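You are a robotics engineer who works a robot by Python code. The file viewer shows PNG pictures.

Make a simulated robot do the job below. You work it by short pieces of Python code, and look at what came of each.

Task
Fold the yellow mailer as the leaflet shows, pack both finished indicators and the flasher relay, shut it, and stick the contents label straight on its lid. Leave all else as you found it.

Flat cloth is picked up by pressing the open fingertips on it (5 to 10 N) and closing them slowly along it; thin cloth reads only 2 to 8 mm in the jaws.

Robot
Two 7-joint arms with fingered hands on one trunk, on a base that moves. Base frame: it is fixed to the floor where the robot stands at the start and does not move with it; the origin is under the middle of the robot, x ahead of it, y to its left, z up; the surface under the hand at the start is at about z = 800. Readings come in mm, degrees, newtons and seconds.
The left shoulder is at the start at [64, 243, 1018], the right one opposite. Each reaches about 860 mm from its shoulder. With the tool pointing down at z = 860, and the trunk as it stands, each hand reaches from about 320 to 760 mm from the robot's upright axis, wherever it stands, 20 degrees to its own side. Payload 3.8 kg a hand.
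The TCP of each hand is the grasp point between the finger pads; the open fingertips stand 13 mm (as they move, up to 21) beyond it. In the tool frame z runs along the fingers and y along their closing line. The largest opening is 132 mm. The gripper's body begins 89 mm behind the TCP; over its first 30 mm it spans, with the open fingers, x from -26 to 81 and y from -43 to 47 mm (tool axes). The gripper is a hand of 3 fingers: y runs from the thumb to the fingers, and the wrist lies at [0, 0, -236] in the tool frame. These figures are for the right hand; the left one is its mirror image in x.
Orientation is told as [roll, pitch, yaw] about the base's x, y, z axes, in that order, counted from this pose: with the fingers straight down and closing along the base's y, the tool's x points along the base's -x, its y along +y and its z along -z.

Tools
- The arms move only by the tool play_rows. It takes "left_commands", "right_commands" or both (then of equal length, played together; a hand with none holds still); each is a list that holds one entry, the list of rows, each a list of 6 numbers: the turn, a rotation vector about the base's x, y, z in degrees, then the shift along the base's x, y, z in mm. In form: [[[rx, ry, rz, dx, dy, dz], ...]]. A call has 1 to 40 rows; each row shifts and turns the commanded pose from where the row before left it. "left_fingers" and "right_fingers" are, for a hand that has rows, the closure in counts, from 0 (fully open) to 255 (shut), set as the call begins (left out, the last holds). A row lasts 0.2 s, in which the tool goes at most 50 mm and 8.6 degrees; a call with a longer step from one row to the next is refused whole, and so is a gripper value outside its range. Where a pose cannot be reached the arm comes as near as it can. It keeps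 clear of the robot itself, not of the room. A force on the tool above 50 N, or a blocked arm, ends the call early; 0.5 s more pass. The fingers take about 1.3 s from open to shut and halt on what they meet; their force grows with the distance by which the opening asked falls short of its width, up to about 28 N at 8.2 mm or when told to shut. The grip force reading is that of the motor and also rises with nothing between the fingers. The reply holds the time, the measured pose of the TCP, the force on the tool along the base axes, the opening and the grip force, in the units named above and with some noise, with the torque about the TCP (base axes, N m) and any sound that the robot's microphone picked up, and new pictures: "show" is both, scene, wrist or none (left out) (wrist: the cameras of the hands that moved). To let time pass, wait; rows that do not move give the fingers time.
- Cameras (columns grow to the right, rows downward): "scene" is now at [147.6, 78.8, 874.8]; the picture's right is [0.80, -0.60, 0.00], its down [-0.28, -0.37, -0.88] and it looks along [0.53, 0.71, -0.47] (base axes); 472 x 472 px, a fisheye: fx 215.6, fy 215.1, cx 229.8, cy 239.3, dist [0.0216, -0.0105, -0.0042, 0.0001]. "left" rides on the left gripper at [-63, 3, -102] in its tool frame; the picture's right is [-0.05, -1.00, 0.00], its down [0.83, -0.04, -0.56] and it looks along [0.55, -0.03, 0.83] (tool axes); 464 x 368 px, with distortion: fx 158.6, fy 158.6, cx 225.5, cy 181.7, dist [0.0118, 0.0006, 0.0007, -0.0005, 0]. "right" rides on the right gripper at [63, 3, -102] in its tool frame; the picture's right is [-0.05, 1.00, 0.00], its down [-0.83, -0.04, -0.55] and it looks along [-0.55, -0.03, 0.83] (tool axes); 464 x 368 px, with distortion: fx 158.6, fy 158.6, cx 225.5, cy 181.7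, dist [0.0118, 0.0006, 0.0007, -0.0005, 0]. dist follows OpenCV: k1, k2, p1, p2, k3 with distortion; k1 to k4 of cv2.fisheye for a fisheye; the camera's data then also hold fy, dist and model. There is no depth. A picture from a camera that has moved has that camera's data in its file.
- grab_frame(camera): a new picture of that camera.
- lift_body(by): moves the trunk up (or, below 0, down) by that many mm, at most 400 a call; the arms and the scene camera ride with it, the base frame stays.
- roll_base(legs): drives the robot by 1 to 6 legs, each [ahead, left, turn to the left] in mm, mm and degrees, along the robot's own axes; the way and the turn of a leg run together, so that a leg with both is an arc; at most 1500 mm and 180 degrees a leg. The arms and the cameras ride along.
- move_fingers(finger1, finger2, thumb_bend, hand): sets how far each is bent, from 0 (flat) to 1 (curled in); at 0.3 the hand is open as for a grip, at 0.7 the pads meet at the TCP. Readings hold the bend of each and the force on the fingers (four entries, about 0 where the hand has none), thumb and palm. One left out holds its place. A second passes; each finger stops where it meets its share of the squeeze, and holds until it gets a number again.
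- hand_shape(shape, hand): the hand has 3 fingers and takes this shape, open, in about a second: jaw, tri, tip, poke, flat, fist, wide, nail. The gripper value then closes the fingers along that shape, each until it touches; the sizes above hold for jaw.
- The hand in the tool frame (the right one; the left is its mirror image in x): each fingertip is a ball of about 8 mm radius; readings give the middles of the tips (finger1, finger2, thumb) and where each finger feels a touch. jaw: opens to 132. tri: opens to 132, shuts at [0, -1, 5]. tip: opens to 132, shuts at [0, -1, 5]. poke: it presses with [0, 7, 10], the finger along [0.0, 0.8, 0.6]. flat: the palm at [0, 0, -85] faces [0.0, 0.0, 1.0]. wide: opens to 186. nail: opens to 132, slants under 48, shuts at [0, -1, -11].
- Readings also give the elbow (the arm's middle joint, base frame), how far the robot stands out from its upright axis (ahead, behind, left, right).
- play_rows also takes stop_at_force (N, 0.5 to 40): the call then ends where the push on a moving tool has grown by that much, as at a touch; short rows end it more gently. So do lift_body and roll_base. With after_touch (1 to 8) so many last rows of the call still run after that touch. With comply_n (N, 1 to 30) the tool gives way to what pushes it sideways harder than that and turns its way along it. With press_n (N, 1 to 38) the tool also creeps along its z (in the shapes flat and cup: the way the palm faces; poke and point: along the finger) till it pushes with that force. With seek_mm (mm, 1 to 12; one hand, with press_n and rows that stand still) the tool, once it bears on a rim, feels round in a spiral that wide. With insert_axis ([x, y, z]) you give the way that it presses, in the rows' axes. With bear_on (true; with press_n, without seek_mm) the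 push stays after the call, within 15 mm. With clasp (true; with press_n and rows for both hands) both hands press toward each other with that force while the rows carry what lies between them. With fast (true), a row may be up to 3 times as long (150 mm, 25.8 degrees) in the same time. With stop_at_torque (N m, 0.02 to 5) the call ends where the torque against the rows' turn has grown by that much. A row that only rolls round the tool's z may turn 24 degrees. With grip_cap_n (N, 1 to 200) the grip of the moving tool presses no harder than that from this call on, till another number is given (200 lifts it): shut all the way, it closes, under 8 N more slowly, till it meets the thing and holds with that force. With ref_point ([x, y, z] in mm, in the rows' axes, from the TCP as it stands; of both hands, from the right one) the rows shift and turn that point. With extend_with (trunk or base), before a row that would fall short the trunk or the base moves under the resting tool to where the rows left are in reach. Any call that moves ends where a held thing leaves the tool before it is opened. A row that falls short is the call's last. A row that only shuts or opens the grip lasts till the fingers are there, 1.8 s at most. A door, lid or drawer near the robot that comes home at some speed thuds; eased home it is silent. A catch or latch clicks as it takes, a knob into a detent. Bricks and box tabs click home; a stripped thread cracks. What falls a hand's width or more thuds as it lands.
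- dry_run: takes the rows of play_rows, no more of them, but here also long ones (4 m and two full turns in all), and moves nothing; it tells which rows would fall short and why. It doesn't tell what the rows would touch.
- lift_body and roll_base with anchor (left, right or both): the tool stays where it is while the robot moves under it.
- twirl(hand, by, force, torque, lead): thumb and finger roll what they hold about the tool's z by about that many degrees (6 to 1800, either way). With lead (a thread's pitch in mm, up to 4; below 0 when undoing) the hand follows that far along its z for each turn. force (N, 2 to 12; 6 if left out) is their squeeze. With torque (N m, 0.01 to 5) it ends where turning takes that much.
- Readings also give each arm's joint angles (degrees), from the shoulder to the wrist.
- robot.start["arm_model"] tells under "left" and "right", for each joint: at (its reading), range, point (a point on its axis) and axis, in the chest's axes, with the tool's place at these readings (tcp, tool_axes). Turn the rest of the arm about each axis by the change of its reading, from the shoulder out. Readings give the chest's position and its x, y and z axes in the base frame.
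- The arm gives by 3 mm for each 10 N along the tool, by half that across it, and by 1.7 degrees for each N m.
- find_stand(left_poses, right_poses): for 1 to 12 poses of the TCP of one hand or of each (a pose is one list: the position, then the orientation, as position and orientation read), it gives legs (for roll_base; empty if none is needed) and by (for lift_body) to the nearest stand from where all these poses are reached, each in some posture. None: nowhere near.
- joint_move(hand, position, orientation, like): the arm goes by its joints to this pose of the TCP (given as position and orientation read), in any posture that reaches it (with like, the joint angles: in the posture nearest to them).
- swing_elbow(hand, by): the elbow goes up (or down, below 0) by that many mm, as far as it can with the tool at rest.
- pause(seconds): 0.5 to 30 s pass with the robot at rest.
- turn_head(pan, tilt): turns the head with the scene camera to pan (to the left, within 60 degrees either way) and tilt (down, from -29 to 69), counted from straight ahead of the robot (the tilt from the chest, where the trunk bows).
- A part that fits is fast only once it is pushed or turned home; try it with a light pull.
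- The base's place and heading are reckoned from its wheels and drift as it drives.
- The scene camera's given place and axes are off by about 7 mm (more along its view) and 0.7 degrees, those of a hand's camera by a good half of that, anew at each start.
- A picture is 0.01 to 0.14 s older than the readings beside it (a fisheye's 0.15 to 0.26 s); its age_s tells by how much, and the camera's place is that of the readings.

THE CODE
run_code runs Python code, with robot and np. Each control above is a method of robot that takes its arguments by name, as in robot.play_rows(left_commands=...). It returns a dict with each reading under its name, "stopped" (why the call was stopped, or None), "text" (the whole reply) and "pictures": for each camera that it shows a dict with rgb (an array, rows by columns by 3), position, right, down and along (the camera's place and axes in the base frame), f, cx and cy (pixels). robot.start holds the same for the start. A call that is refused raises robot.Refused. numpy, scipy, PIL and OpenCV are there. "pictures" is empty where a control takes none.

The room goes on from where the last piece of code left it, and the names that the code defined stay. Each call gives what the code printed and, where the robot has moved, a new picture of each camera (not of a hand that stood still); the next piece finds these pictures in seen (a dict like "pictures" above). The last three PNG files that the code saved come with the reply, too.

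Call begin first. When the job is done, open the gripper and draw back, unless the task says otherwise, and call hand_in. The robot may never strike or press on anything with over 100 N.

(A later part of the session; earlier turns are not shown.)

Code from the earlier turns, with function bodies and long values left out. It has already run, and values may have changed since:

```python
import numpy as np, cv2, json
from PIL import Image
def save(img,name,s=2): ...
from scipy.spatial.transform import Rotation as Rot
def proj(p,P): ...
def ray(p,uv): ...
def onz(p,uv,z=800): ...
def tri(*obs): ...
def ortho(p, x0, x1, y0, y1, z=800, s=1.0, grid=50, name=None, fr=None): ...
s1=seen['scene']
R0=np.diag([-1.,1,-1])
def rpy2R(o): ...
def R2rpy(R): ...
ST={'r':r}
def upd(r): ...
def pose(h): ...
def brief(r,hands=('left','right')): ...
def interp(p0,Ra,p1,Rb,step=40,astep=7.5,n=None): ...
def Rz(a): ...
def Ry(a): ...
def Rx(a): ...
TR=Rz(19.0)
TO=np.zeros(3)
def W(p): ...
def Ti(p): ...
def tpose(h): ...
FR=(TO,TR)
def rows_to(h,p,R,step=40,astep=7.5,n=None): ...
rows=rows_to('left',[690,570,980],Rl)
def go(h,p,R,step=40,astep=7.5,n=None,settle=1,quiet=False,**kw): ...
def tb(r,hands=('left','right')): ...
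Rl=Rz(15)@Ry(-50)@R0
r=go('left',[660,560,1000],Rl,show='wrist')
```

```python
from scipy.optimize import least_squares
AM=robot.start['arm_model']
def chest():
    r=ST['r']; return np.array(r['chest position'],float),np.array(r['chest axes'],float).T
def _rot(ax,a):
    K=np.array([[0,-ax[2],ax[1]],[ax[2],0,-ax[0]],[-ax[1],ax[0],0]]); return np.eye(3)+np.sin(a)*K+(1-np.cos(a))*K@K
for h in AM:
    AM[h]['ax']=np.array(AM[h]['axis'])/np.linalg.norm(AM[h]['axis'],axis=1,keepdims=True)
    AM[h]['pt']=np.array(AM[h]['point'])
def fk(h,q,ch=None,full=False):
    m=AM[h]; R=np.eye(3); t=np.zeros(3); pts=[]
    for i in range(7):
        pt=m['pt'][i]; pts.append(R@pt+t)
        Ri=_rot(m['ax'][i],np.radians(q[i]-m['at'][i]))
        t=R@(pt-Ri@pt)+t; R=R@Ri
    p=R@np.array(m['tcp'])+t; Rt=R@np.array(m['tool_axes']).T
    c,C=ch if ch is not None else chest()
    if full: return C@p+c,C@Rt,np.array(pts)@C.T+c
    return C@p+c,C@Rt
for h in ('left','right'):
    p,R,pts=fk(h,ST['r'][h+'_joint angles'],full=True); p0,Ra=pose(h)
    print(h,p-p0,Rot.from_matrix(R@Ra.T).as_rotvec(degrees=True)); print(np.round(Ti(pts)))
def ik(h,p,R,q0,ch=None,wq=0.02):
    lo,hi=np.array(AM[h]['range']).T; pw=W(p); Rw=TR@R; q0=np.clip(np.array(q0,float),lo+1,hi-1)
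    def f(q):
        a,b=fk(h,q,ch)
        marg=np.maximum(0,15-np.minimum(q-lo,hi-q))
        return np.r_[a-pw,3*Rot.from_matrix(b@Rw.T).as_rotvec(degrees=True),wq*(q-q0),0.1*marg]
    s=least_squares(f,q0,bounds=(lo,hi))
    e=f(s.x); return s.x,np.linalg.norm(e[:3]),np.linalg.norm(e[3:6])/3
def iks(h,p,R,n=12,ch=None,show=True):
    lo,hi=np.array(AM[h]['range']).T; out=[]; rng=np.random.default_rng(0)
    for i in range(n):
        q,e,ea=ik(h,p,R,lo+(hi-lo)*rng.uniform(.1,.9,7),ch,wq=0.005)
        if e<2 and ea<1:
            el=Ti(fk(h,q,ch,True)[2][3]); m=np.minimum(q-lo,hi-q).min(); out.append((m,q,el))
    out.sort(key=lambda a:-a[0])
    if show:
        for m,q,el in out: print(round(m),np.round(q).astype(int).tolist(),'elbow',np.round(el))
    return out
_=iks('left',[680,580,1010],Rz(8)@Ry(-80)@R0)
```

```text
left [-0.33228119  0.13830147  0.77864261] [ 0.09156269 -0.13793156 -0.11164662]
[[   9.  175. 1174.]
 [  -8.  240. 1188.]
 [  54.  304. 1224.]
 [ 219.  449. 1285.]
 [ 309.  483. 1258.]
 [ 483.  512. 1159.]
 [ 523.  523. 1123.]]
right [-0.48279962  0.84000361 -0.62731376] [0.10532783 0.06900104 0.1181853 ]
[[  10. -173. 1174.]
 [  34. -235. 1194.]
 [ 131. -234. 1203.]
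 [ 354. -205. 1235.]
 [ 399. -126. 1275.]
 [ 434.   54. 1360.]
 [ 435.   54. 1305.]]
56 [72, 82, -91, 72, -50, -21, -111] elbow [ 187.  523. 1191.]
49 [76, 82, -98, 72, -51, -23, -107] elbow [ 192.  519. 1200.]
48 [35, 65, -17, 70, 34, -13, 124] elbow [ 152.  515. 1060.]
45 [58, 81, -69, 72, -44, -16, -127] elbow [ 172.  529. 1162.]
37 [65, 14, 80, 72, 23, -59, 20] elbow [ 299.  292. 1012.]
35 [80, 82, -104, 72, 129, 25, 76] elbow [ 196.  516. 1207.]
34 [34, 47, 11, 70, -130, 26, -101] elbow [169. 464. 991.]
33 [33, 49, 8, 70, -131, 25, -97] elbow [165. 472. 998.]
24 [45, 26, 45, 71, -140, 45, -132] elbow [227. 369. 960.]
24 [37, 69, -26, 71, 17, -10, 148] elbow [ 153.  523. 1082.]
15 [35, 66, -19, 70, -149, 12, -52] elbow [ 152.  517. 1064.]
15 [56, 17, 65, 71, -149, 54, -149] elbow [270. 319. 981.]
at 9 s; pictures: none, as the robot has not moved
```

```python
def jm(h,p,R,like=None,quiet=False):
    kw={} if like is None else {'like':[float(a) for a in like]}
    r=upd(robot.joint_move(hand=h,position=[float(a) for a in W(p)],orientation=[float(a) for a in R2rpy(TR@R)],**kw))
    if not quiet: tb(r,(h,))
    return r
r=go('left',[520,480,1100],Rz(10)@Ry(-50)@R0)
o=iks('left',[530,480,1100],Rz(8)@Ry(-70)@R0)
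```

```text
t 11.3 stopped: None
  left [ 517.6  479.6 1100.1] [  0.  -50.4  10.4] F [ 1.  -0.   0.2] w 132.1 g 0.1 J [2, 124, -2, 112, -108, 30, -28]
  > left joints allow a turn about the tool's z of: [180.0, -200.0]
22 [10, 66, 18, 120, -142, 57, -54] elbow [  56.  539. 1052.]
21 [3, 81, 13, 119, -143, 47, -38] elbow [  38.  561. 1128.]
20 [19, 47, 26, 120, -144, 71, -73] elbow [ 98. 481. 972.]
17 [87, -3, 92, 123, -9, -98, 15] elbow [ 333.  163. 1097.]
15 [6, 118, -15, 119, 8, -30, -157] elbow [  55.  529. 1316.]
15 [-3, 92, 11, 119, 32, -40, 157] elbow [  34.  564. 1188.]
15 [29, 32, 34, 121, -149, 82, -90] elbow [150. 410. 931.]
15 [-7, 132, -12, 119, -11, -30, -126] elbow [  83.  486. 1372.]
15 [29, 31, 35, 121, -149, 82, -91] elbow [152. 407. 931.]
5 [-12, 141, -14, 118, 159, 33, 73] elbow [ 105.  453. 1399.]
0 [50, 113, -55, 122, -164, 32, 8] elbow [  47.  544. 1288.]
at 11 s; pictures: scene, left
```

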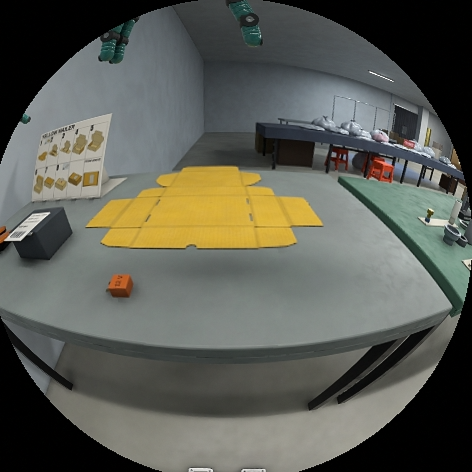

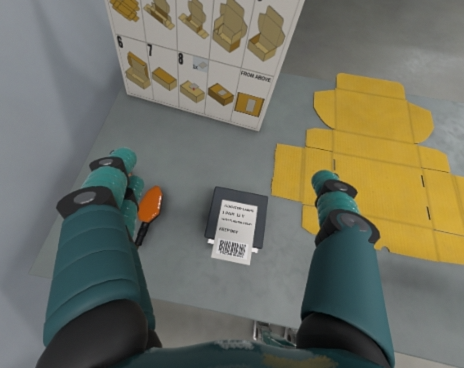

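```python
r=jm('left',[530,480,1100],Rz(8)@Ry(-70)@R0,like=[10,66,18,120,-142,57,-54])
r=go('left',[720,590,1020],Rz(8)@Ry(-80)@R0,show='wrist',settle=2)
L1=r['pictures']['left']
save(L1['rgb'][:230],'a.png',3)
```

```text
t 13.0 stopped: None
  left [ 529.6  481.2 1100. ] [ -0.2 -69.9   8.3] F [0.5 0.6 1.3] w 132.1 g 0.0 J [-2, 91, 13, 119, -147, 41, -25]
t 15.1 stopped: None
  left [ 719.7  588.1 1020.7] [  1.6 -80.    6.3] F [ 0.1 -0.8 -0.1] w 132.1 g 0.0 J [50, 68, -38, 58, -143, 5, -49]
  > left joints allow a turn about the tool's z of: [140.0, -340.0]
at 15 s; pictures: scene, left, a.png
```

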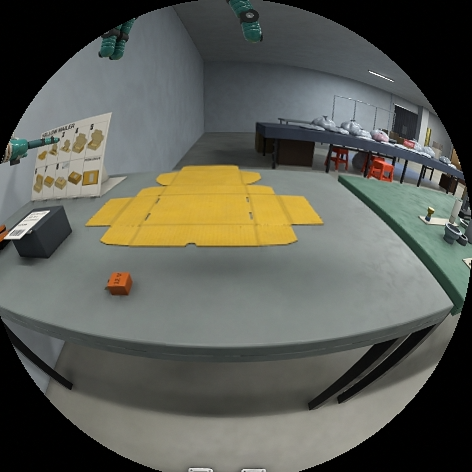

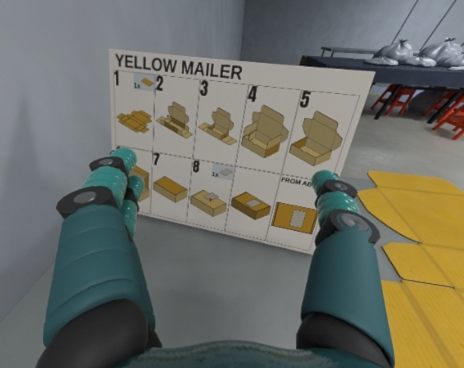

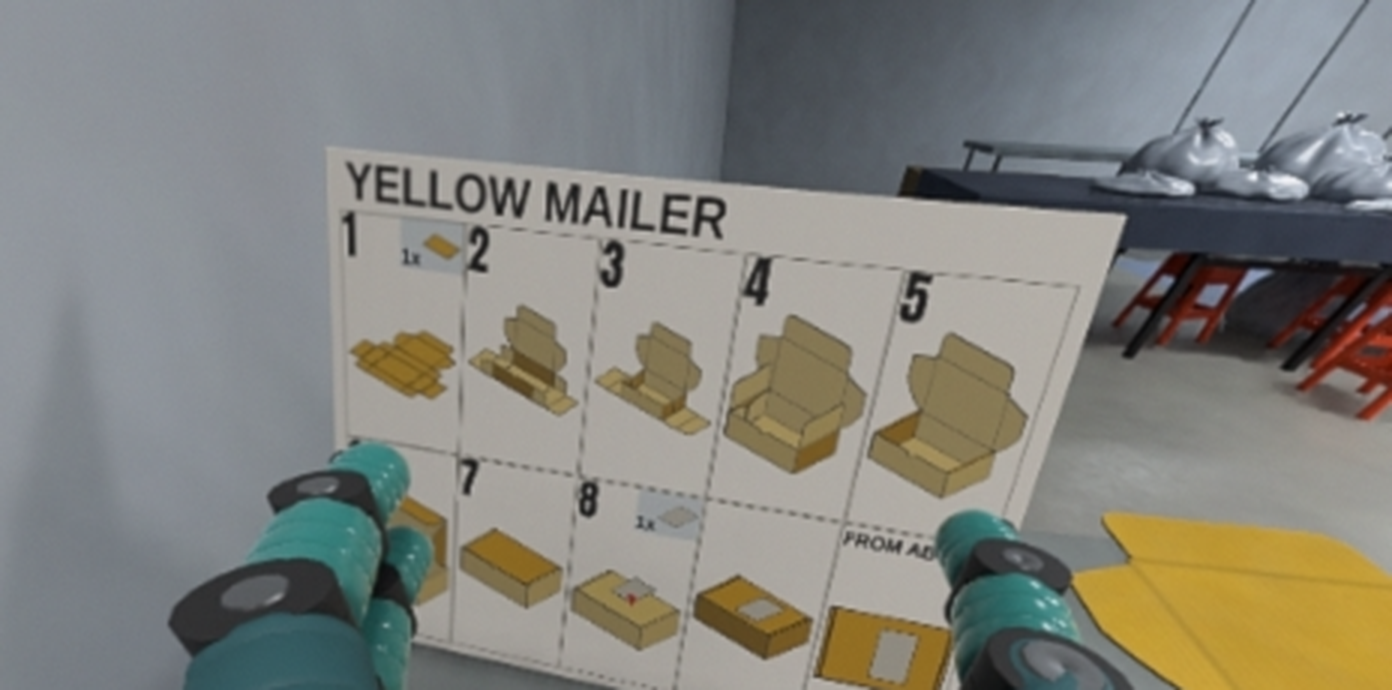

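```python
sc=seen['scene']
TRc,e=tri((L1,(375,71.5)),(sc,(111,112.5))); print(Ti(TRc),e)
TLc,e=tri((L1,(109,49)),(s1,(85,138))); print(Ti(TLc),e)
BRc=onz(L1,(309,254)); print(Ti(BRc))
print(Ti(onz(sc,(33,199))),Ti(onz(sc,(99,196))))
```

```text
[ 925.32643439  412.48715054 1065.0514154 ] [array([ 0.5, -0.6]), array([-0. ,  0.2])]
[ 986.84703646  848.46552002 1066.22211085] [array([ 0.7, -4.4]), array([-0.6,  1.4])]
[776.69752167 429.49053347 800.        ]
[857.47391581 884.43818087 800.        ] [798.91703912 443.39167682 800.        ]
at 15 s; pictures: none, as the robot has not moved
```

```python
r=go('left',[750,610,985],Rz(18)@Ry(-85)@R0,show='wrist',settle=2)
L2=r['pictures']['left']
def stack(cam,n=6):
    ims=[];
    for i in range(n):
        p=robot.grab_frame(camera=cam)['pictures'][cam]; ims.append(p['rgb'].astype(float))
    p=dict(p); p['rgb']=np.mean(ims,0).round().astype(np.uint8); return p
L2=stack('left')
def crop(p,u0,v0,u1,v1,name,s=4,grid=0):
    im=Image.fromarray(p['rgb'][v0:v1,u0:u1]).resize(((u1-u0)*s,(v1-v0)*s),Image.BICUBIC)
    if grid:
        a=np.array(im)
        for u in range(-(-u0//grid)*grid,u1,grid):
            c=int((u-u0+.5)*s); cv2.line(a,(c,0),(c,8),(255,0,0),1); cv2.putText(a,str(u),(c-10,20),0,0.4,(255,0,0),1)
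        for v in range(-(-v0//grid)*grid,v1,grid):
            c=int((v-v0+.5)*s); cv2.line(a,(0,c),(8,c),(255,0,0),1); cv2.putText(a,str(v),(10,c+4),0,0.4,(255,0,0),1)
        im=Image.fromarray(a)
    im.save(name)
crop(L2,110,0,464,260,'a.png',4)
```

```text
t 16.2 stopped: None
  left [749.1 611.2 984.9] [ -2.4 -85.1  20.4] F [0.5 1.  0.4] w 132.1 g 0.1 J [53, 46, -9, 36, -163, 2, -63]
  > left joints allow a turn about the tool's z of: [110.0, -360.0]
at 16 s; pictures: scene, left, a.png
```

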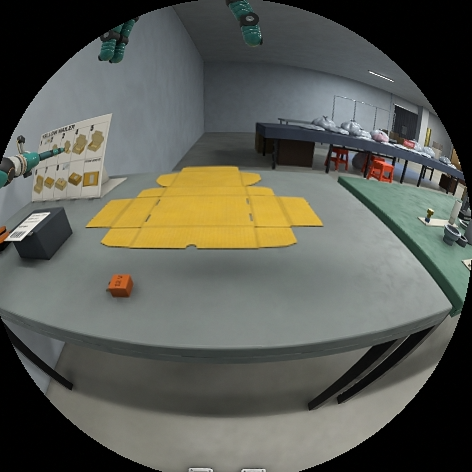

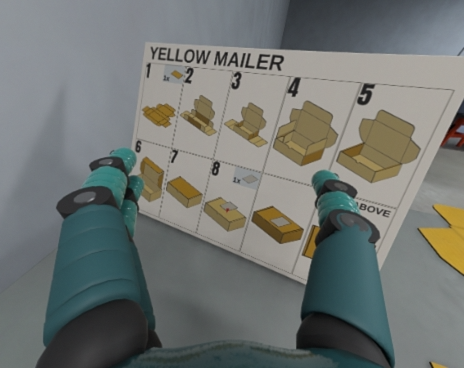

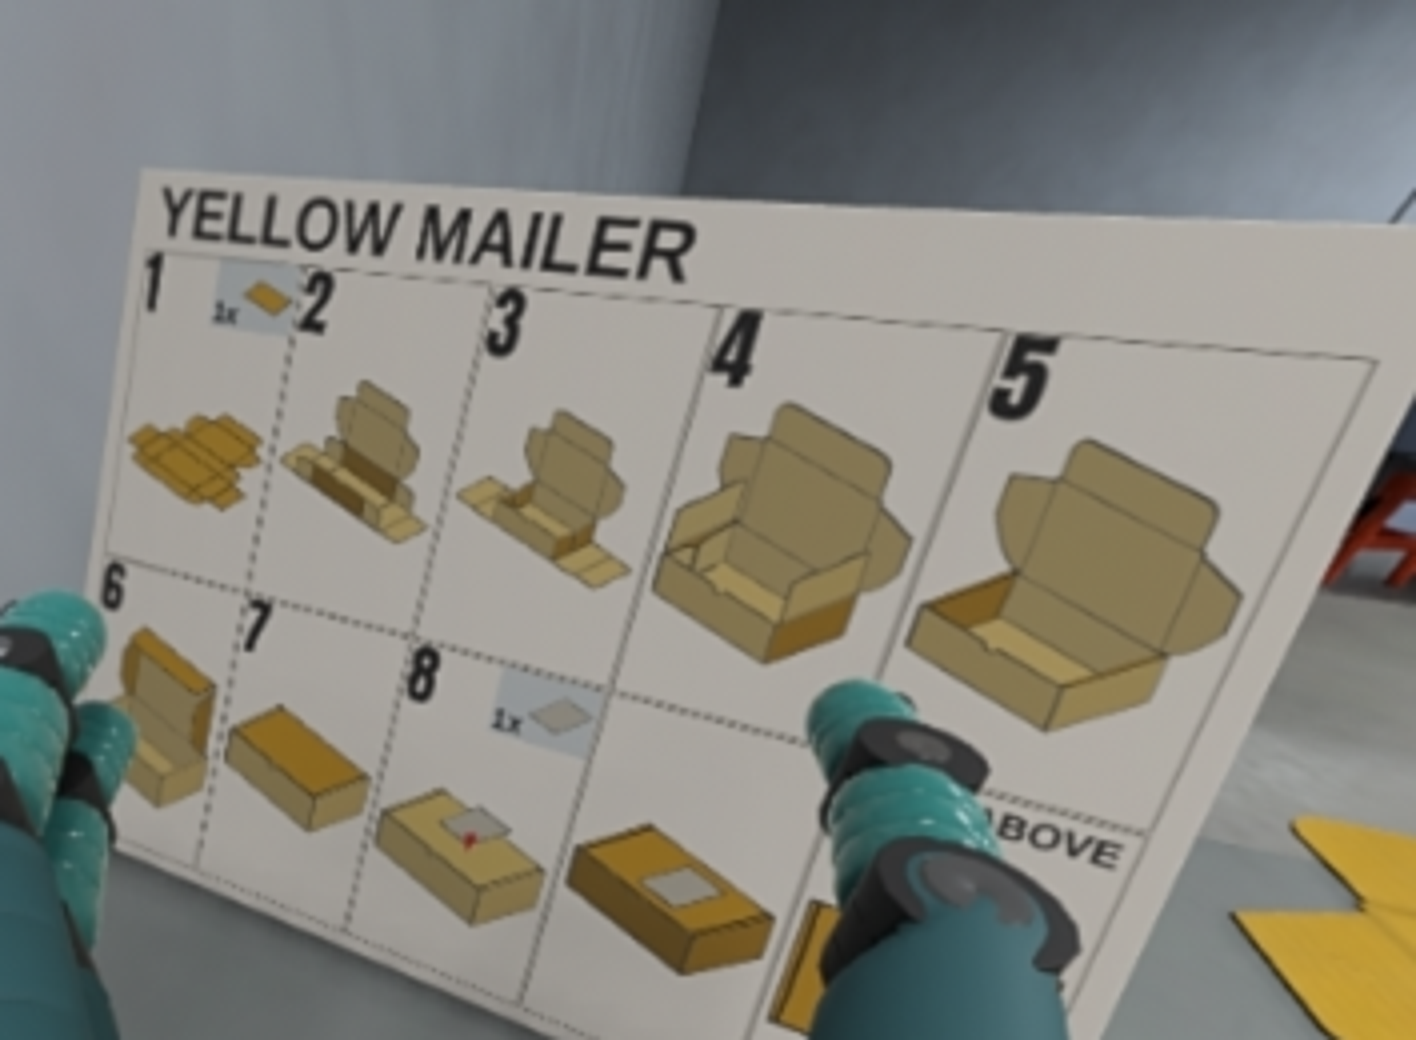

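```python
r=go('left',[560,480,1060],Rz(8)@Ry(-60)@R0)
Rv=Ry(-30)@R0
o=iks('left',[600,300,1000],Rv)
print()
o=iks('right',[600,-150,1000],Ry(-30)@Rz(180)@R0)
print()
o=iks('right',[500,-50,900],Rz(180)@R0)
```

```text
t 18.2 stopped: None
  left [ 563.5  479.4 1059.6] [ -0.1 -60.    8.3] F [ 0.4 -0.4  0.3] w 132.1 g 0.2 J [21, 65, 9, 111, -138, 64, -59]
  > left joints allow a turn about the tool's z of: [150.0, -280.0]
47 [91, 74, -80, 97, -104, 61, -41] elbow [ 243.  477. 1240.]
47 [103, 74, -97, 97, -99, 54, -39] elbow [ 244.  467. 1276.]
47 [102, 74, -97, 97, -100, 54, -39] elbow [ 244.  467. 1275.]
38 [69, 66, -47, 97, -115, 77, -47] elbow [ 246.  478. 1157.]
32 [63, 62, -37, 96, -120, 83, -50] elbow [ 249.  470. 1127.]
23 [57, 53, -23, 96, -128, 92, -56] elbow [ 254.  448. 1081.]
15 [126, 67, -132, 97, 93, -36, 143] elbow [ 249.  421. 1349.]
15 [126, -8, 132, 97, -75, -60, 21] elbow [ 301.   74. 1279.]
15 [54, 43, -11, 96, -138, 100, -64] elbow [ 260.  415. 1040.]
11 [75, -12, 57, 97, 144, 104, -130] elbow [ 299.  126. 1045.]

47 [109, 56, -98, 97, -104, 59, -19] elbow [ 309. -380. 1287.]
47 [104, 56, -91, 97, -106, 64, -20] elbow [ 311. -388. 1267.]
41 [114, 55, -106, 97, -101, 55, -18] elbow [ 307. -371. 1306.]
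28 [78, 49, -52, 96, -123, 87, -31] elbow [ 315. -391. 1145.]
25 [75, 47, -48, 96, -126, 90, -33] elbow [ 315. -387. 1129.]
16 [68, 38, -34, 96, -137, 99, -41] elbow [ 312. -361. 1077.]
14 [67, 36, -31, 96, -139, 101, -43] elbow [ 311. -355. 1069.]
7 [64, -16, 26, 96, 152, 108, -101] elbow [ 265. -108. 1002.]
7 [65, -16, 27, 96, 152, 108, -101] elbow [ 265. -106. 1003.]
0 [137, -23, 143, 96, -81, -52, 41] elbow [ 237.    5. 1280.]

46 [106, 36, -101, 83, -74, 67, -27] elbow [ 350. -284. 1247.]
45 [103, 37, -97, 83, -78, 70, -26] elbow [ 351. -291. 1234.]
44 [107, 36, -103, 83, -73, 66, -27] elbow [ 350. -282. 1251.]
28 [87, 35, -73, 83, -95, 87, -25] elbow [ 348. -307. 1156.]
15 [76, 30, -54, 82, -110, 100, -28] elbow [ 338. -298. 1094.]
at 18 s; pictures: scene, left
```

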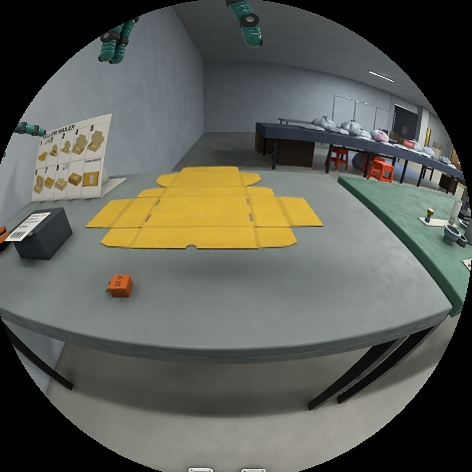

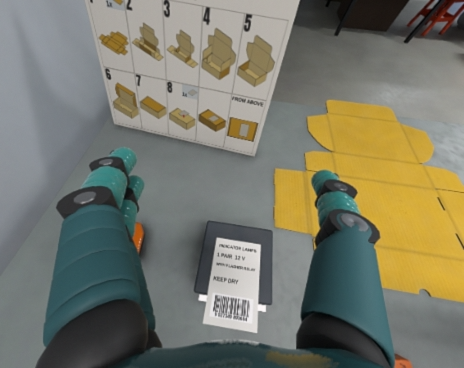

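```python
RL0=R0.copy(); RR0=Rz(180)@R0
QN=[100,50,-95,90,-90,65,-30]
q,e,ea=ik('right',[500,-180,1080],Ry(-25)@RR0,QN); print(np.round(q),e,ea)
r=jm('right',[500,-180,1080],Ry(-25)@RR0,like=q)
q,e,ea=ik('left',[560,330,1080],Ry(-30)@RL0,QN); print(np.round(q),e,ea)
r=jm('left',[560,330,1080],Ry(-30)@RL0,like=q)
print(r['chest position'],r['stands out'])
```

```text
[114.  71. -89. 115. -93.  73. -19.] 0.003994178793859601 0.001819036706460635
t 23.2 stopped: None
  right [ 501.2 -180.4 1080.4] [  -0.2   24.7 -179.8] F [-1.   0.2 -0.2] w 132.1 g 0.1 J [112, 71, -86, 115, -93, 75, -20]
[107.  85. -90. 104. -93.  63. -45.] 0.003441772378034201 0.00158692439150049
t 26.7 stopped: None
  left [ 559.1  330.7 1080.5] [  0.1 -29.8  -0. ] F [0.6 0.3 0.4] w 132.1 g 0.1 J [104, 85, -86, 104, -94, 65, -45]
[-9.4, -3.4, 1175.9] [586.0, 280.0, 573.0, 514.0]
at 27 s; pictures: scene, right, left
```

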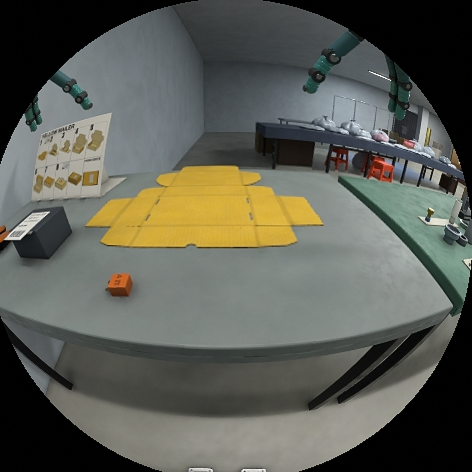

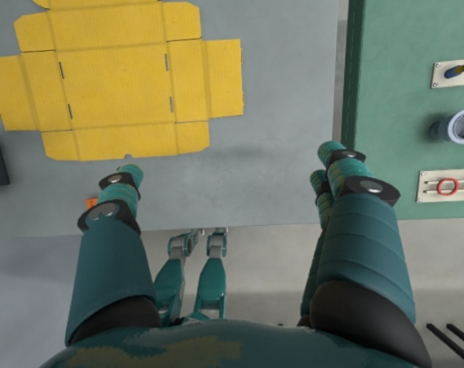

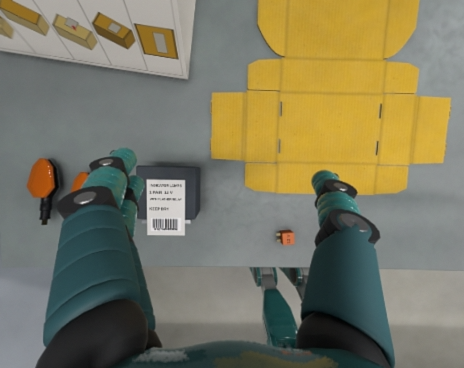

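```python
r=go('right',[590,70,930],Ry(-33)@RR0,settle=2)
P1=stack('right')
ortho(P1,480,1120,-260,420,z=803,s=1.7,name='a.png',grid=50,fr=FR)
```

```text
t 29.1 stopped: None
  right [589.3  71.1 929.6] [  0.3  33.  179.8] F [-0.4 -0.5  0.5] w 132.1 g 0.1 J [104, 20, -92, 75, -115, 68, -3]
  > right joints allow a turn about the tool's z of: [200.0, -170.0]
at 29 s; pictures: scene, right, a.png
```

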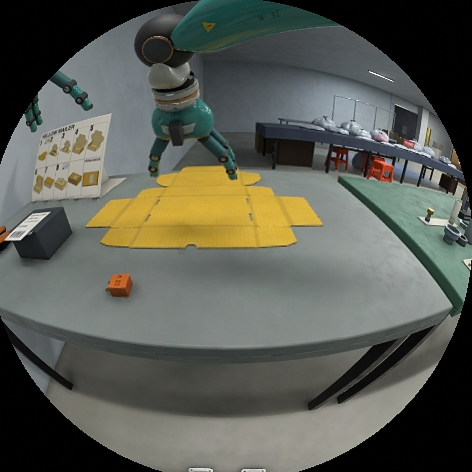

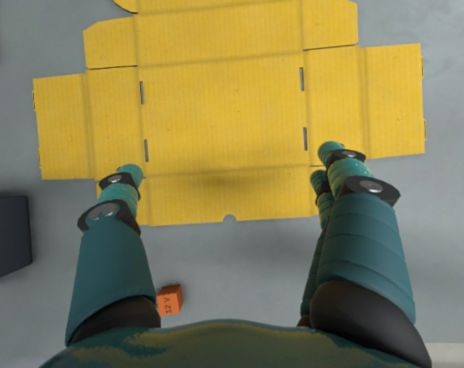

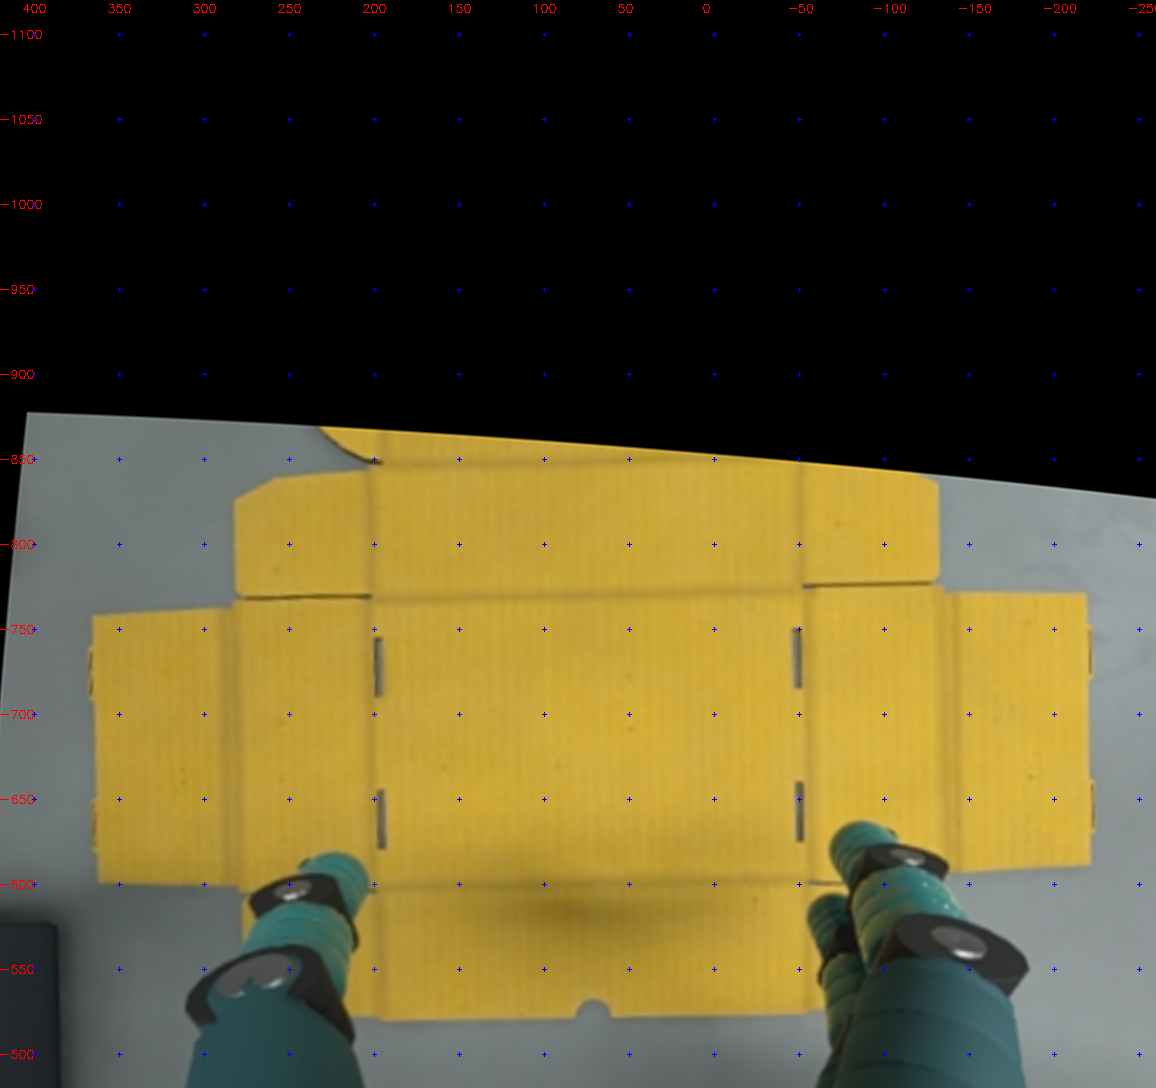

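```python
r=go('right',[420,-60,960],RR0)
r=upd(robot.hand_shape(shape='nail',hand='right')); print(r['right_fingertips'],r['right_bend'],r['right_grip_width'])
for c in (120,170,200,230,255):
    r=upd(robot.play_rows(right_commands=[[[0]*6]*3],right_fingers=c,show='both'))
    print(c,r['right_fingertips'],r['right_bend'],r['right_grip_width'])
    if c==170: N1=r['pictures']
N2=r['pictures']
crop(N1['scene'],180,60,400,240,'a.png',5)
crop(N2['scene'],180,60,400,240,'b.png',5)
crop(N1['right'],120,80,360,260,'c.png',4)
```

```text
t 30.9 stopped: None
  right [419.5 -60.  961.4] [ -0.3   0.2 179.9] F [ 0.6  0.6 -0.2] w 132.1 g 0.2 J [101, 47, -83, 106, -83, 80, -10]
  > right joints allow a turn about the tool's z of: [220.0, -160.0]
[[11.8, 74.4, 5.3], [-12.4, 74.0, 4.0], [0.3, -74.9, 4.7]] [0.3, 0.3, 0.3] 132.1
120 [[12.4, 42.3, 4.2], [-11.2, 43.3, 3.6], [-0.2, -44.0, 2.3]] [0.49, 0.49, 0.47] 69.6
170 [[12.7, 29.8, -10.9], [-11.5, 29.0, -10.6], [-0.2, -30.9, -12.5]] [0.61, 0.61, 0.42] 40.6
200 [[12.4, 20.8, -11.4], [-12.4, 20.7, -10.8], [-0.3, -23.3, -12.3]] [0.67, 0.67, 0.5] 26.5
230 [[12.0, 13.1, -11.5], [-12.7, 13.2, -12.0], [0.4, -14.2, -12.5]] [0.72, 0.72, 0.56] 11.1
255 [[11.2, 2.3, -13.5], [-12.2, 2.4, -13.3], [0.7, -1.2, -15.6]] [0.78, 0.78, 0.9] 0.0
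at 40 s; pictures: scene, right, a.png, b.png, c.png
```

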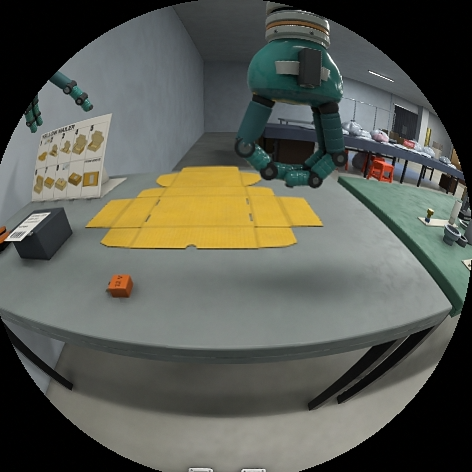

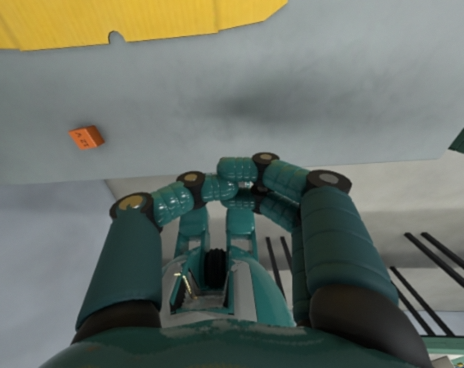

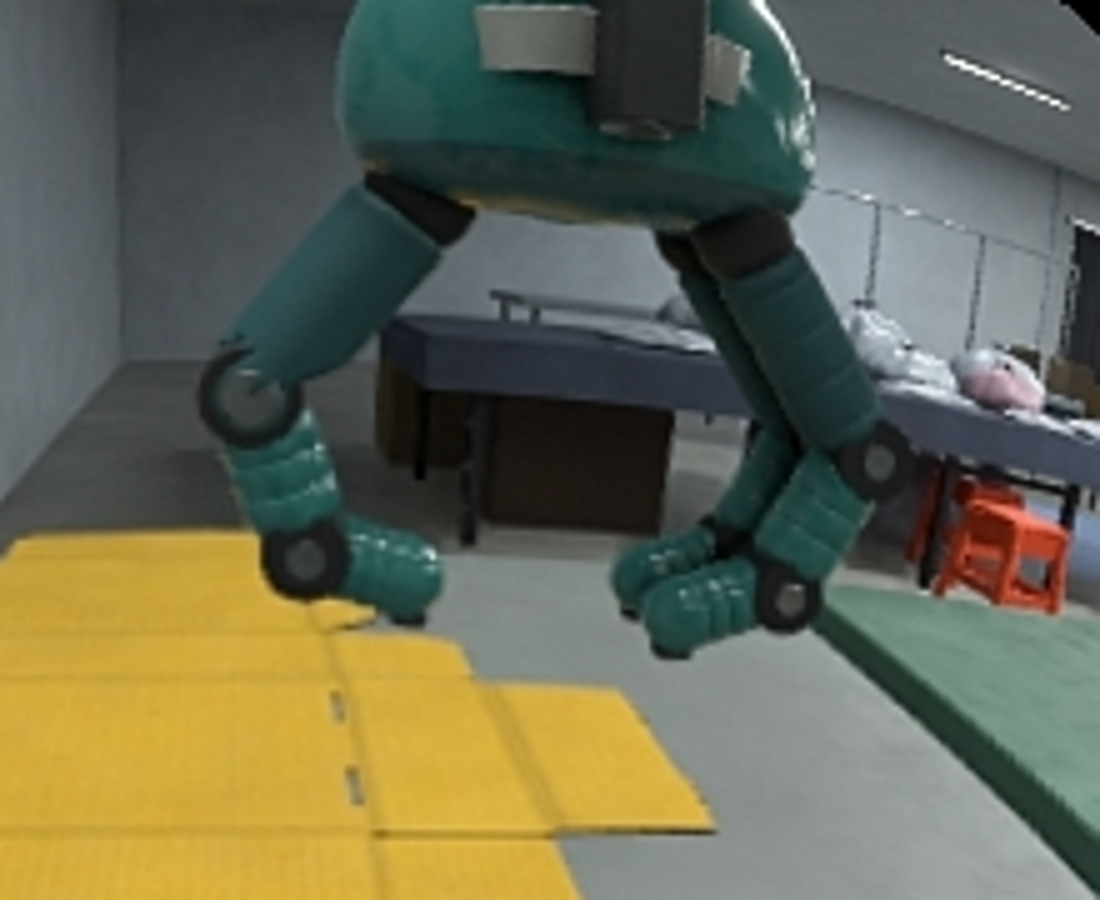

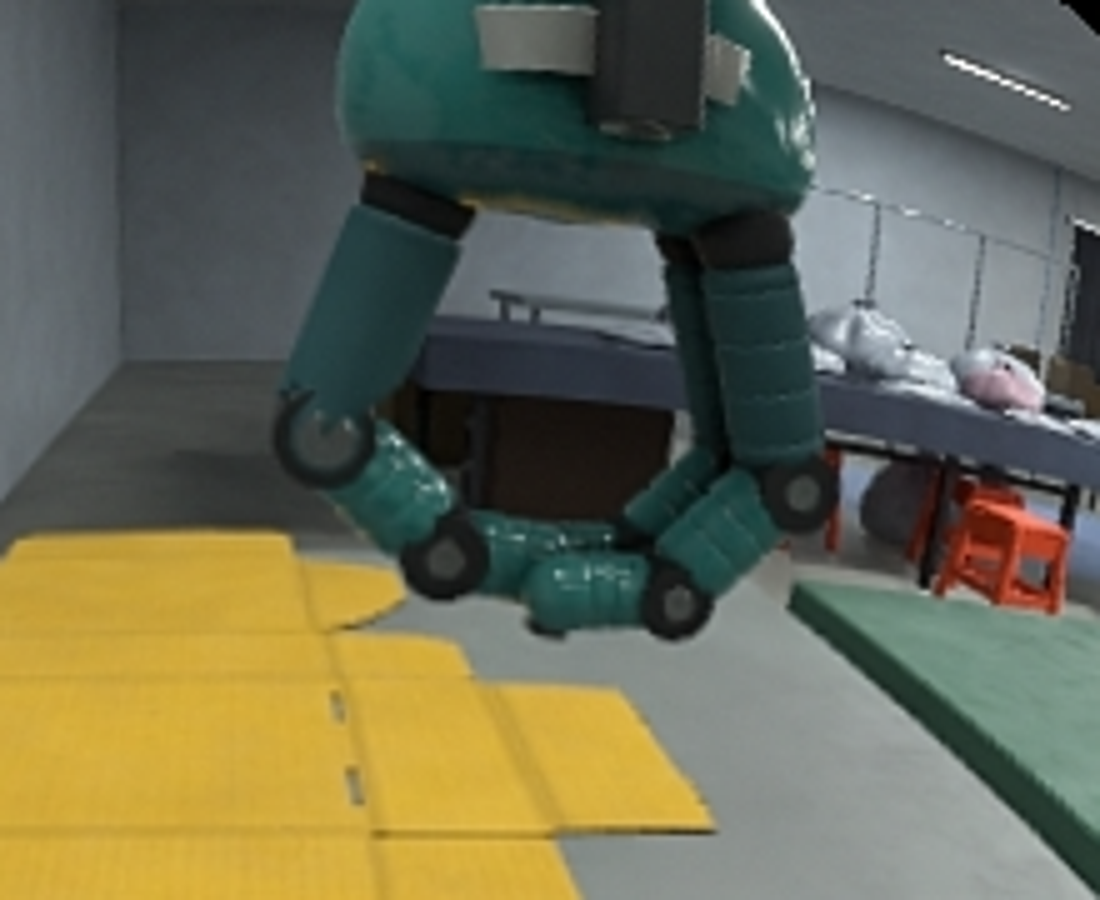

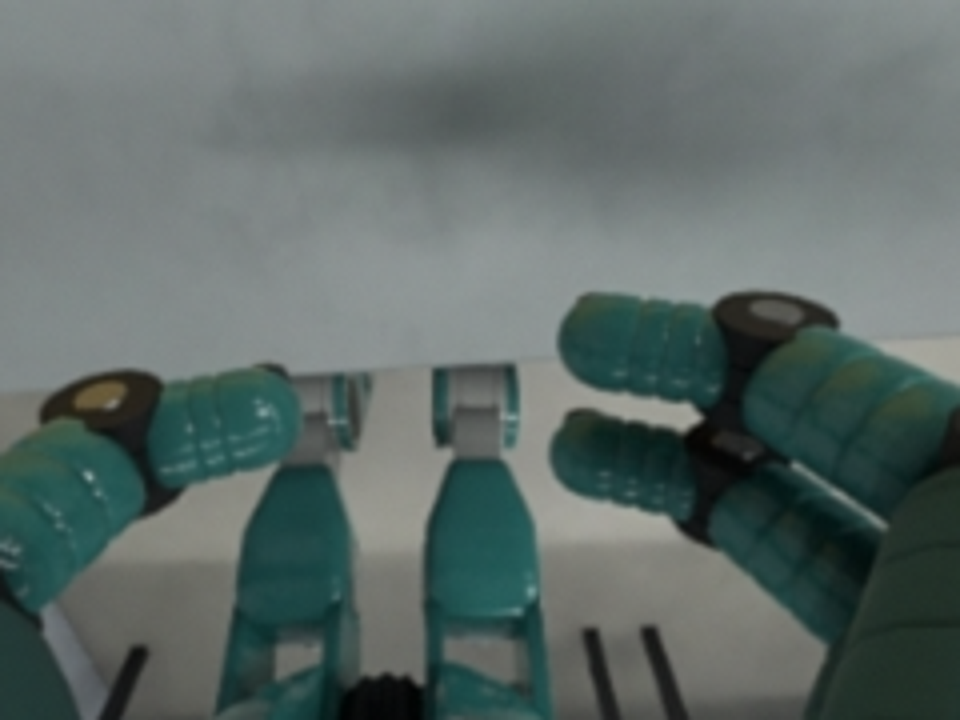

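```python
ims=[];SH={}
def side(p):
    # rectify onto plane x=const through the TCP
    c,R=tpose('right')
    ys=np.arange(120,-120,-1/1.6); zs=np.arange(150,-35,-1/1.6)
    Z,Y=np.meshgrid(zs,ys,indexing='ij'); P=np.stack([np.full_like(Y,c[0]-6),Y+c[1],Z+c[2]],-1)@TR.T+TO
    uv=proj(p,P).astype(np.float32); im=np.ascontiguousarray(cv2.remap(p['rgb'],uv[...,0],uv[...,1],cv2.INTER_CUBIC))
    for y in range(-100,101,20):
        for z in range(-20,141,20): cv2.drawMarker(im,(int((120-y)*1.6),int((150-z)*1.6)),(255,0,0) if (y==0 or z==0) else (0,0,255),cv2.MARKER_CROSS,4,1)
    return im
r=go('right',[420,0,1000],RR0,quiet=True)
for sh,c in (('jaw',0),('jaw',130),('jaw',255),('poke',None),('flat',None),('fist',None),('wide',0),('tip',255),('nail',165)):
    r=upd(robot.hand_shape(shape=sh,hand='right'))
    if c: r=upd(robot.play_rows(right_commands=[[[0]*6]*3],right_fingers=c))
    print(sh,c,r['right_fingertips'],r['right_bend'],r['right_grip_width'])
    im=side(robot.grab_frame(camera='scene')['pictures']['scene']); cv2.putText(im,sh+str(c),(5,15),0,0.5,(255,255,0),1); ims.append(im)
Image.fromarray(np.vstack([np.hstack(ims[i*3:i*3+3]) for i in range(3)])).save('a.png')
```

```text
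jaw 0 [[11.9, 70.6, 7.0], [-12.3, 70.9, 7.2], [0.0, -72.8, 4.7]] [0.31, 0.31, 0.32] 131.4
jaw 130 [[11.5, 40.1, 4.9], [-12.1, 39.5, 4.6], [-0.6, -41.2, 3.8]] [0.51, 0.51, 0.5] 64.2
jaw 255 [[11.8, -0.6, 3.0], [-12.4, 0.0, 3.0], [-0.4, -2.2, 0.4]] [0.73, 0.73, 0.73] 0.0
poke None [[11.6, 15.5, -18.7], [-12.2, 16.1, -18.5], [0.3, 28.1, -14.1]] [0.73, 0.73, 1.0] 0.0
flat None [[12.1, 12.3, 13.7], [-12.3, 10.8, 14.3], [0.5, 19.7, 2.7]] [0.64, 0.64, 0.16] 125.8
fist None [[12.1, -33.8, -75.3], [-12.1, -34.9, -75.4], [0.0, 9.6, -6.3]] [1.0, 1.0, 0.92] 0.3
wide 0 [[12.2, -55.1, -55.8], [-12.2, -55.0, -54.9], [0.0, -57.1, 9.8]] [1.0, 1.0, 0.25] 63.1
tip 255 [[12.0, -49.3, -50.7], [-11.9, -50.6, -51.0], [0.7, -16.3, 6.8]] [1.0, 1.0, 0.4] 0.0
nail 165 [[12.1, -35.8, -51.1], [-12.6, -35.9, -51.0], [0.4, 15.3, -26.6]] [1.0, 1.0, 0.88] 0.0
at 72 s; pictures: scene, right, a.png
```

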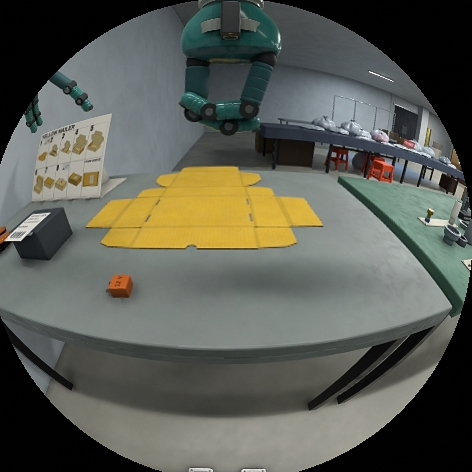

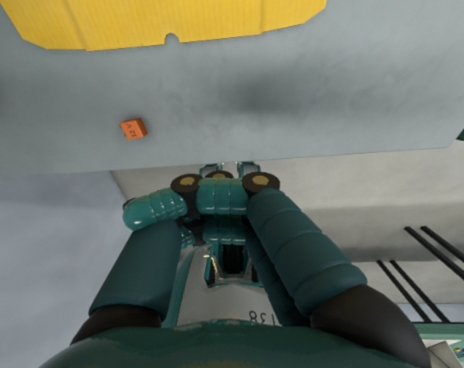

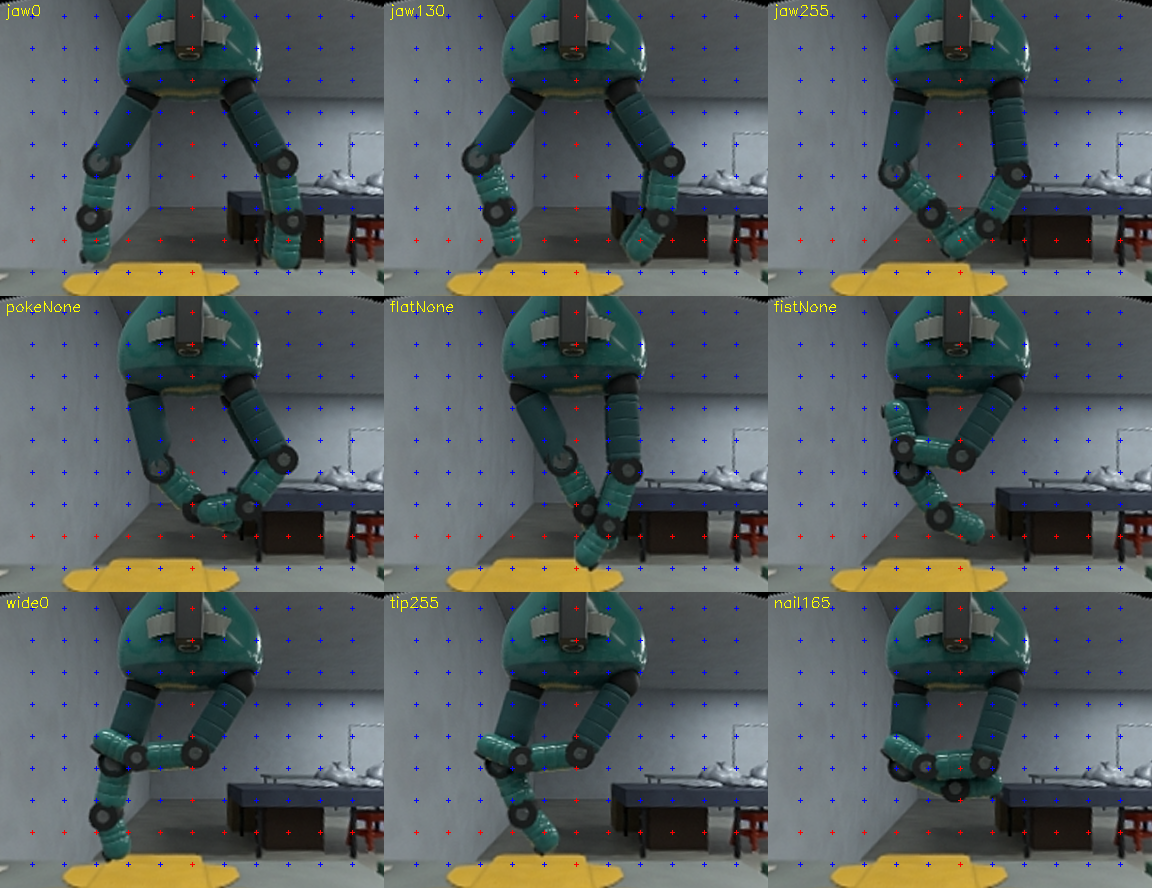

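```python
def fs(r,h='right'):
    print(r[h+'_shape'],r[h+'_fingertips'],r[h+'_bend'],r[h+'_finger forces'],r[h+'_grip_width'],r[h+'_gripper_force'],r['stopped'])
def snap(tag):
    im=side(robot.grab_frame(camera='scene')['pictures']['scene']); cv2.putText(im,tag,(5,15),0,0.5,(255,255,0),1); return im
fs(r)
ims=[]
r=upd(robot.move_fingers(hand='right',thumb_bend=1.0)); fs(r); ims.append(snap('a'))
r=upd(robot.move_fingers(hand='right',finger1=0.3,finger2=0.3)); fs(r); ims.append(snap('b'))
r=upd(robot.pause(seconds=1)); fs(r); ims.append(snap('c'))
Image.fromarray(np.hstack(ims)).save('a.png')
```

```text
nail [[12.1, -35.8, -51.1], [-12.6, -35.9, -51.0], [0.4, 15.3, -26.6]] [1.0, 1.0, 0.88] [0.0, 0.0, 0.0, 0.0, 0.1, 0.1] 0.0 0.0 None
fingers [[11.9, -19.2, -42.2], [-12.4, -19.7, -41.3], [-0.5, 34.4, -29.1]] [0.97, 0.97, 1.0] [0.0, 0.0, 0.0, 0.1, 0.0, 0.0] 41.4 0.0 None
fingers [[12.4, -27.2, -43.2], [-12.3, -25.9, -43.1], [0.5, 29.7, -27.9]] [1.0, 1.0, 1.0] [0.0, 0.0, 0.0, 0.1, 0.0, 0.1] 43.4 0.0 None
fingers [[12.1, -27.0, -42.4], [-12.1, -27.2, -43.1], [0.3, 27.9, -29.5]] [1.0, 1.0, 1.0] [0.0, 0.0, 0.0, 0.0, 0.0, 0.0] 43.3 0.0 None
at 77 s; pictures: scene, right, a.png
```

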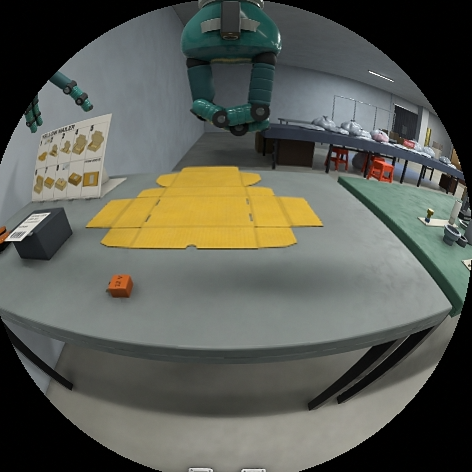

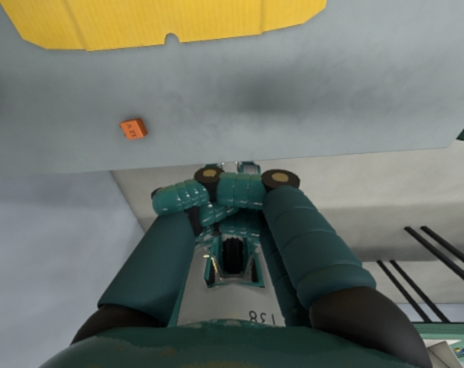

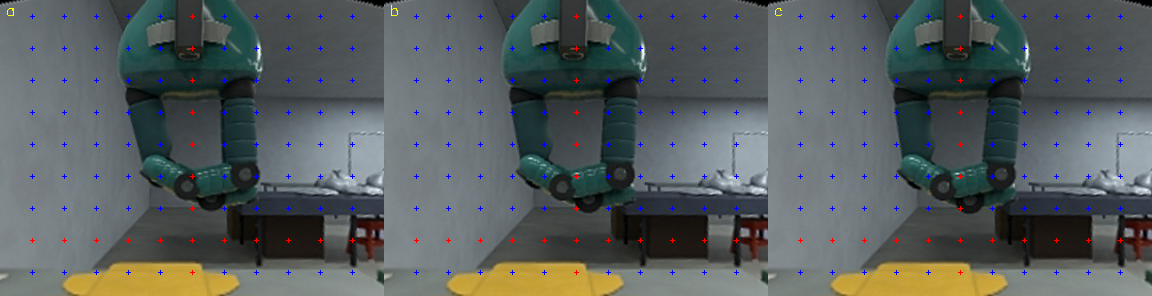

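```python
ims=[]
r=upd(robot.move_fingers(hand='right',finger1=0.0,finger2=0.0,thumb_bend=0.0)); fs(r); ims.append(snap('a'))
print([l for l in r['text'].split('\n') if not l.startswith('left')])
r=upd(robot.pause(seconds=2)); fs(r); ims.append(snap('b'))
r=upd(robot.hand_shape(hand='right',shape='jaw')); fs(r); ims.append(snap('c'))
print([l for l in r['text'].split('\n') if not l.startswith('left')])
Image.fromarray(np.hstack(ims)).save('a.png')
```

```text
fingers [[12.1, -31.3, -42.5], [-12.0, -31.1, -43.0], [0.1, 3.4, 6.2]] [1.0, 1.0, 0.33] [0.1, 0.1, 0.1, 0.1, 0.0, 0.0] 46.0 0.0 None
['t: 78.5', 'right_position: [397.7, 136.9, 1000.9]', 'right_orientation: [0.1, -0.4, -161.2]', 'right_wrist_force: [0.1, -0.2, -0.3]', 'right_mean force: [0.33, 0.13, -0.21]', 'right_torque: [0.0, -0.02, 0.02]', 'right_grip_width: 46.0', 'right_gripper_force: 0.0', 'right_shape: fingers', 'right_bend: [1.0, 1.0, 0.33]', 'right_finger forces: [0.1, 0.1, 0.1, 0.1, 0.0, 0.0]', 'right_fingertips: [[12.1, -31.3, -42.5], [-12.0, -31.1, -43.0], [0.1, 3.4, 6.2]]', 'right_joint angles: [106.8, 37.8, -81.3, 97.1, -77.9, 83.9, -8.9]', 'right_elbow: [423.5, -160.1, 1261.9]', 'trunk travel left (down, up): [-473.0, 8.0]', 'robot x, y, heading: [-0.7, -0.7, 19.6]', 'stands out: [586.0, 280.0, 573.0, 349.0]', 'chest position: [-10.1, -3.2, 1177.4]', 'chest axes: [[0.9318, 0.3261, -0.1594], [-0.3304, 0.9439, 0.0], [0.1505, 0.0527, 0.9872]]', 'head pan, tilt: [0.0, 34.9]']
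fingers [[12.2, -40.6, -45.7], [-12.0, -40.5, -43.3], [0.2, -28.1, 13.7]] [1.0, 1.0, 0.3] [0.0, 0.0, 0.0, 0.1, 0.0, 0.0] 46.4 0.1 None
jaw [[12.0, -41.6, -29.1], [-11.7, -41.2, -27.1], [0.0, -22.3, 12.8]] [0.96, 0.96, 0.32] [0.0, 0.0, 0.0, 0.1, 0.0, 0.0] 58.0 0.1 None
['t: 81.4', 'right_position: [397.7, 136.9, 1000.9]', 'right_orientation: [0.1, -0.4, -161.2]', 'right_wrist_force: [0.9, -0.6, 0.3]', 'right_torque: [-0.01, -0.03, 0.0]', 'right_grip_width: 58.0', 'right_gripper_force: 0.1', 'right_shape: jaw', 'right_bend: [0.96, 0.96, 0.32]', 'right_finger forces: [0.0, 0.0, 0.0, 0.1, 0.0, 0.0]', 'right_fingertips: [[12.0, -41.6, -29.1], [-11.7, -41.2, -27.1], [0.0, -22.3, 12.8]]', 'right_joint angles: [106.8, 37.8, -81.3, 97.1, -77.9, 83.9, -8.9]', 'right_elbow: [423.5, -160.1, 1261.9]', 'trunk travel left (down, up): [-473.0, 8.0]', 'robot x, y, heading: [-0.7, -0.7, 19.6]', 'stands out: [586.0, 280.0, 573.0, 349.0]', 'chest position: [-10.1, -3.2, 1177.4]', 'chest axes: [[0.9318, 0.3261, -0.1594], [-0.3304, 0.9439, 0.0], [0.1505, 0.0527, 0.9872]]', 'head pan, tilt: [0.0, 34.9]']
at 81 s; pictures: scene, right, a.png
```

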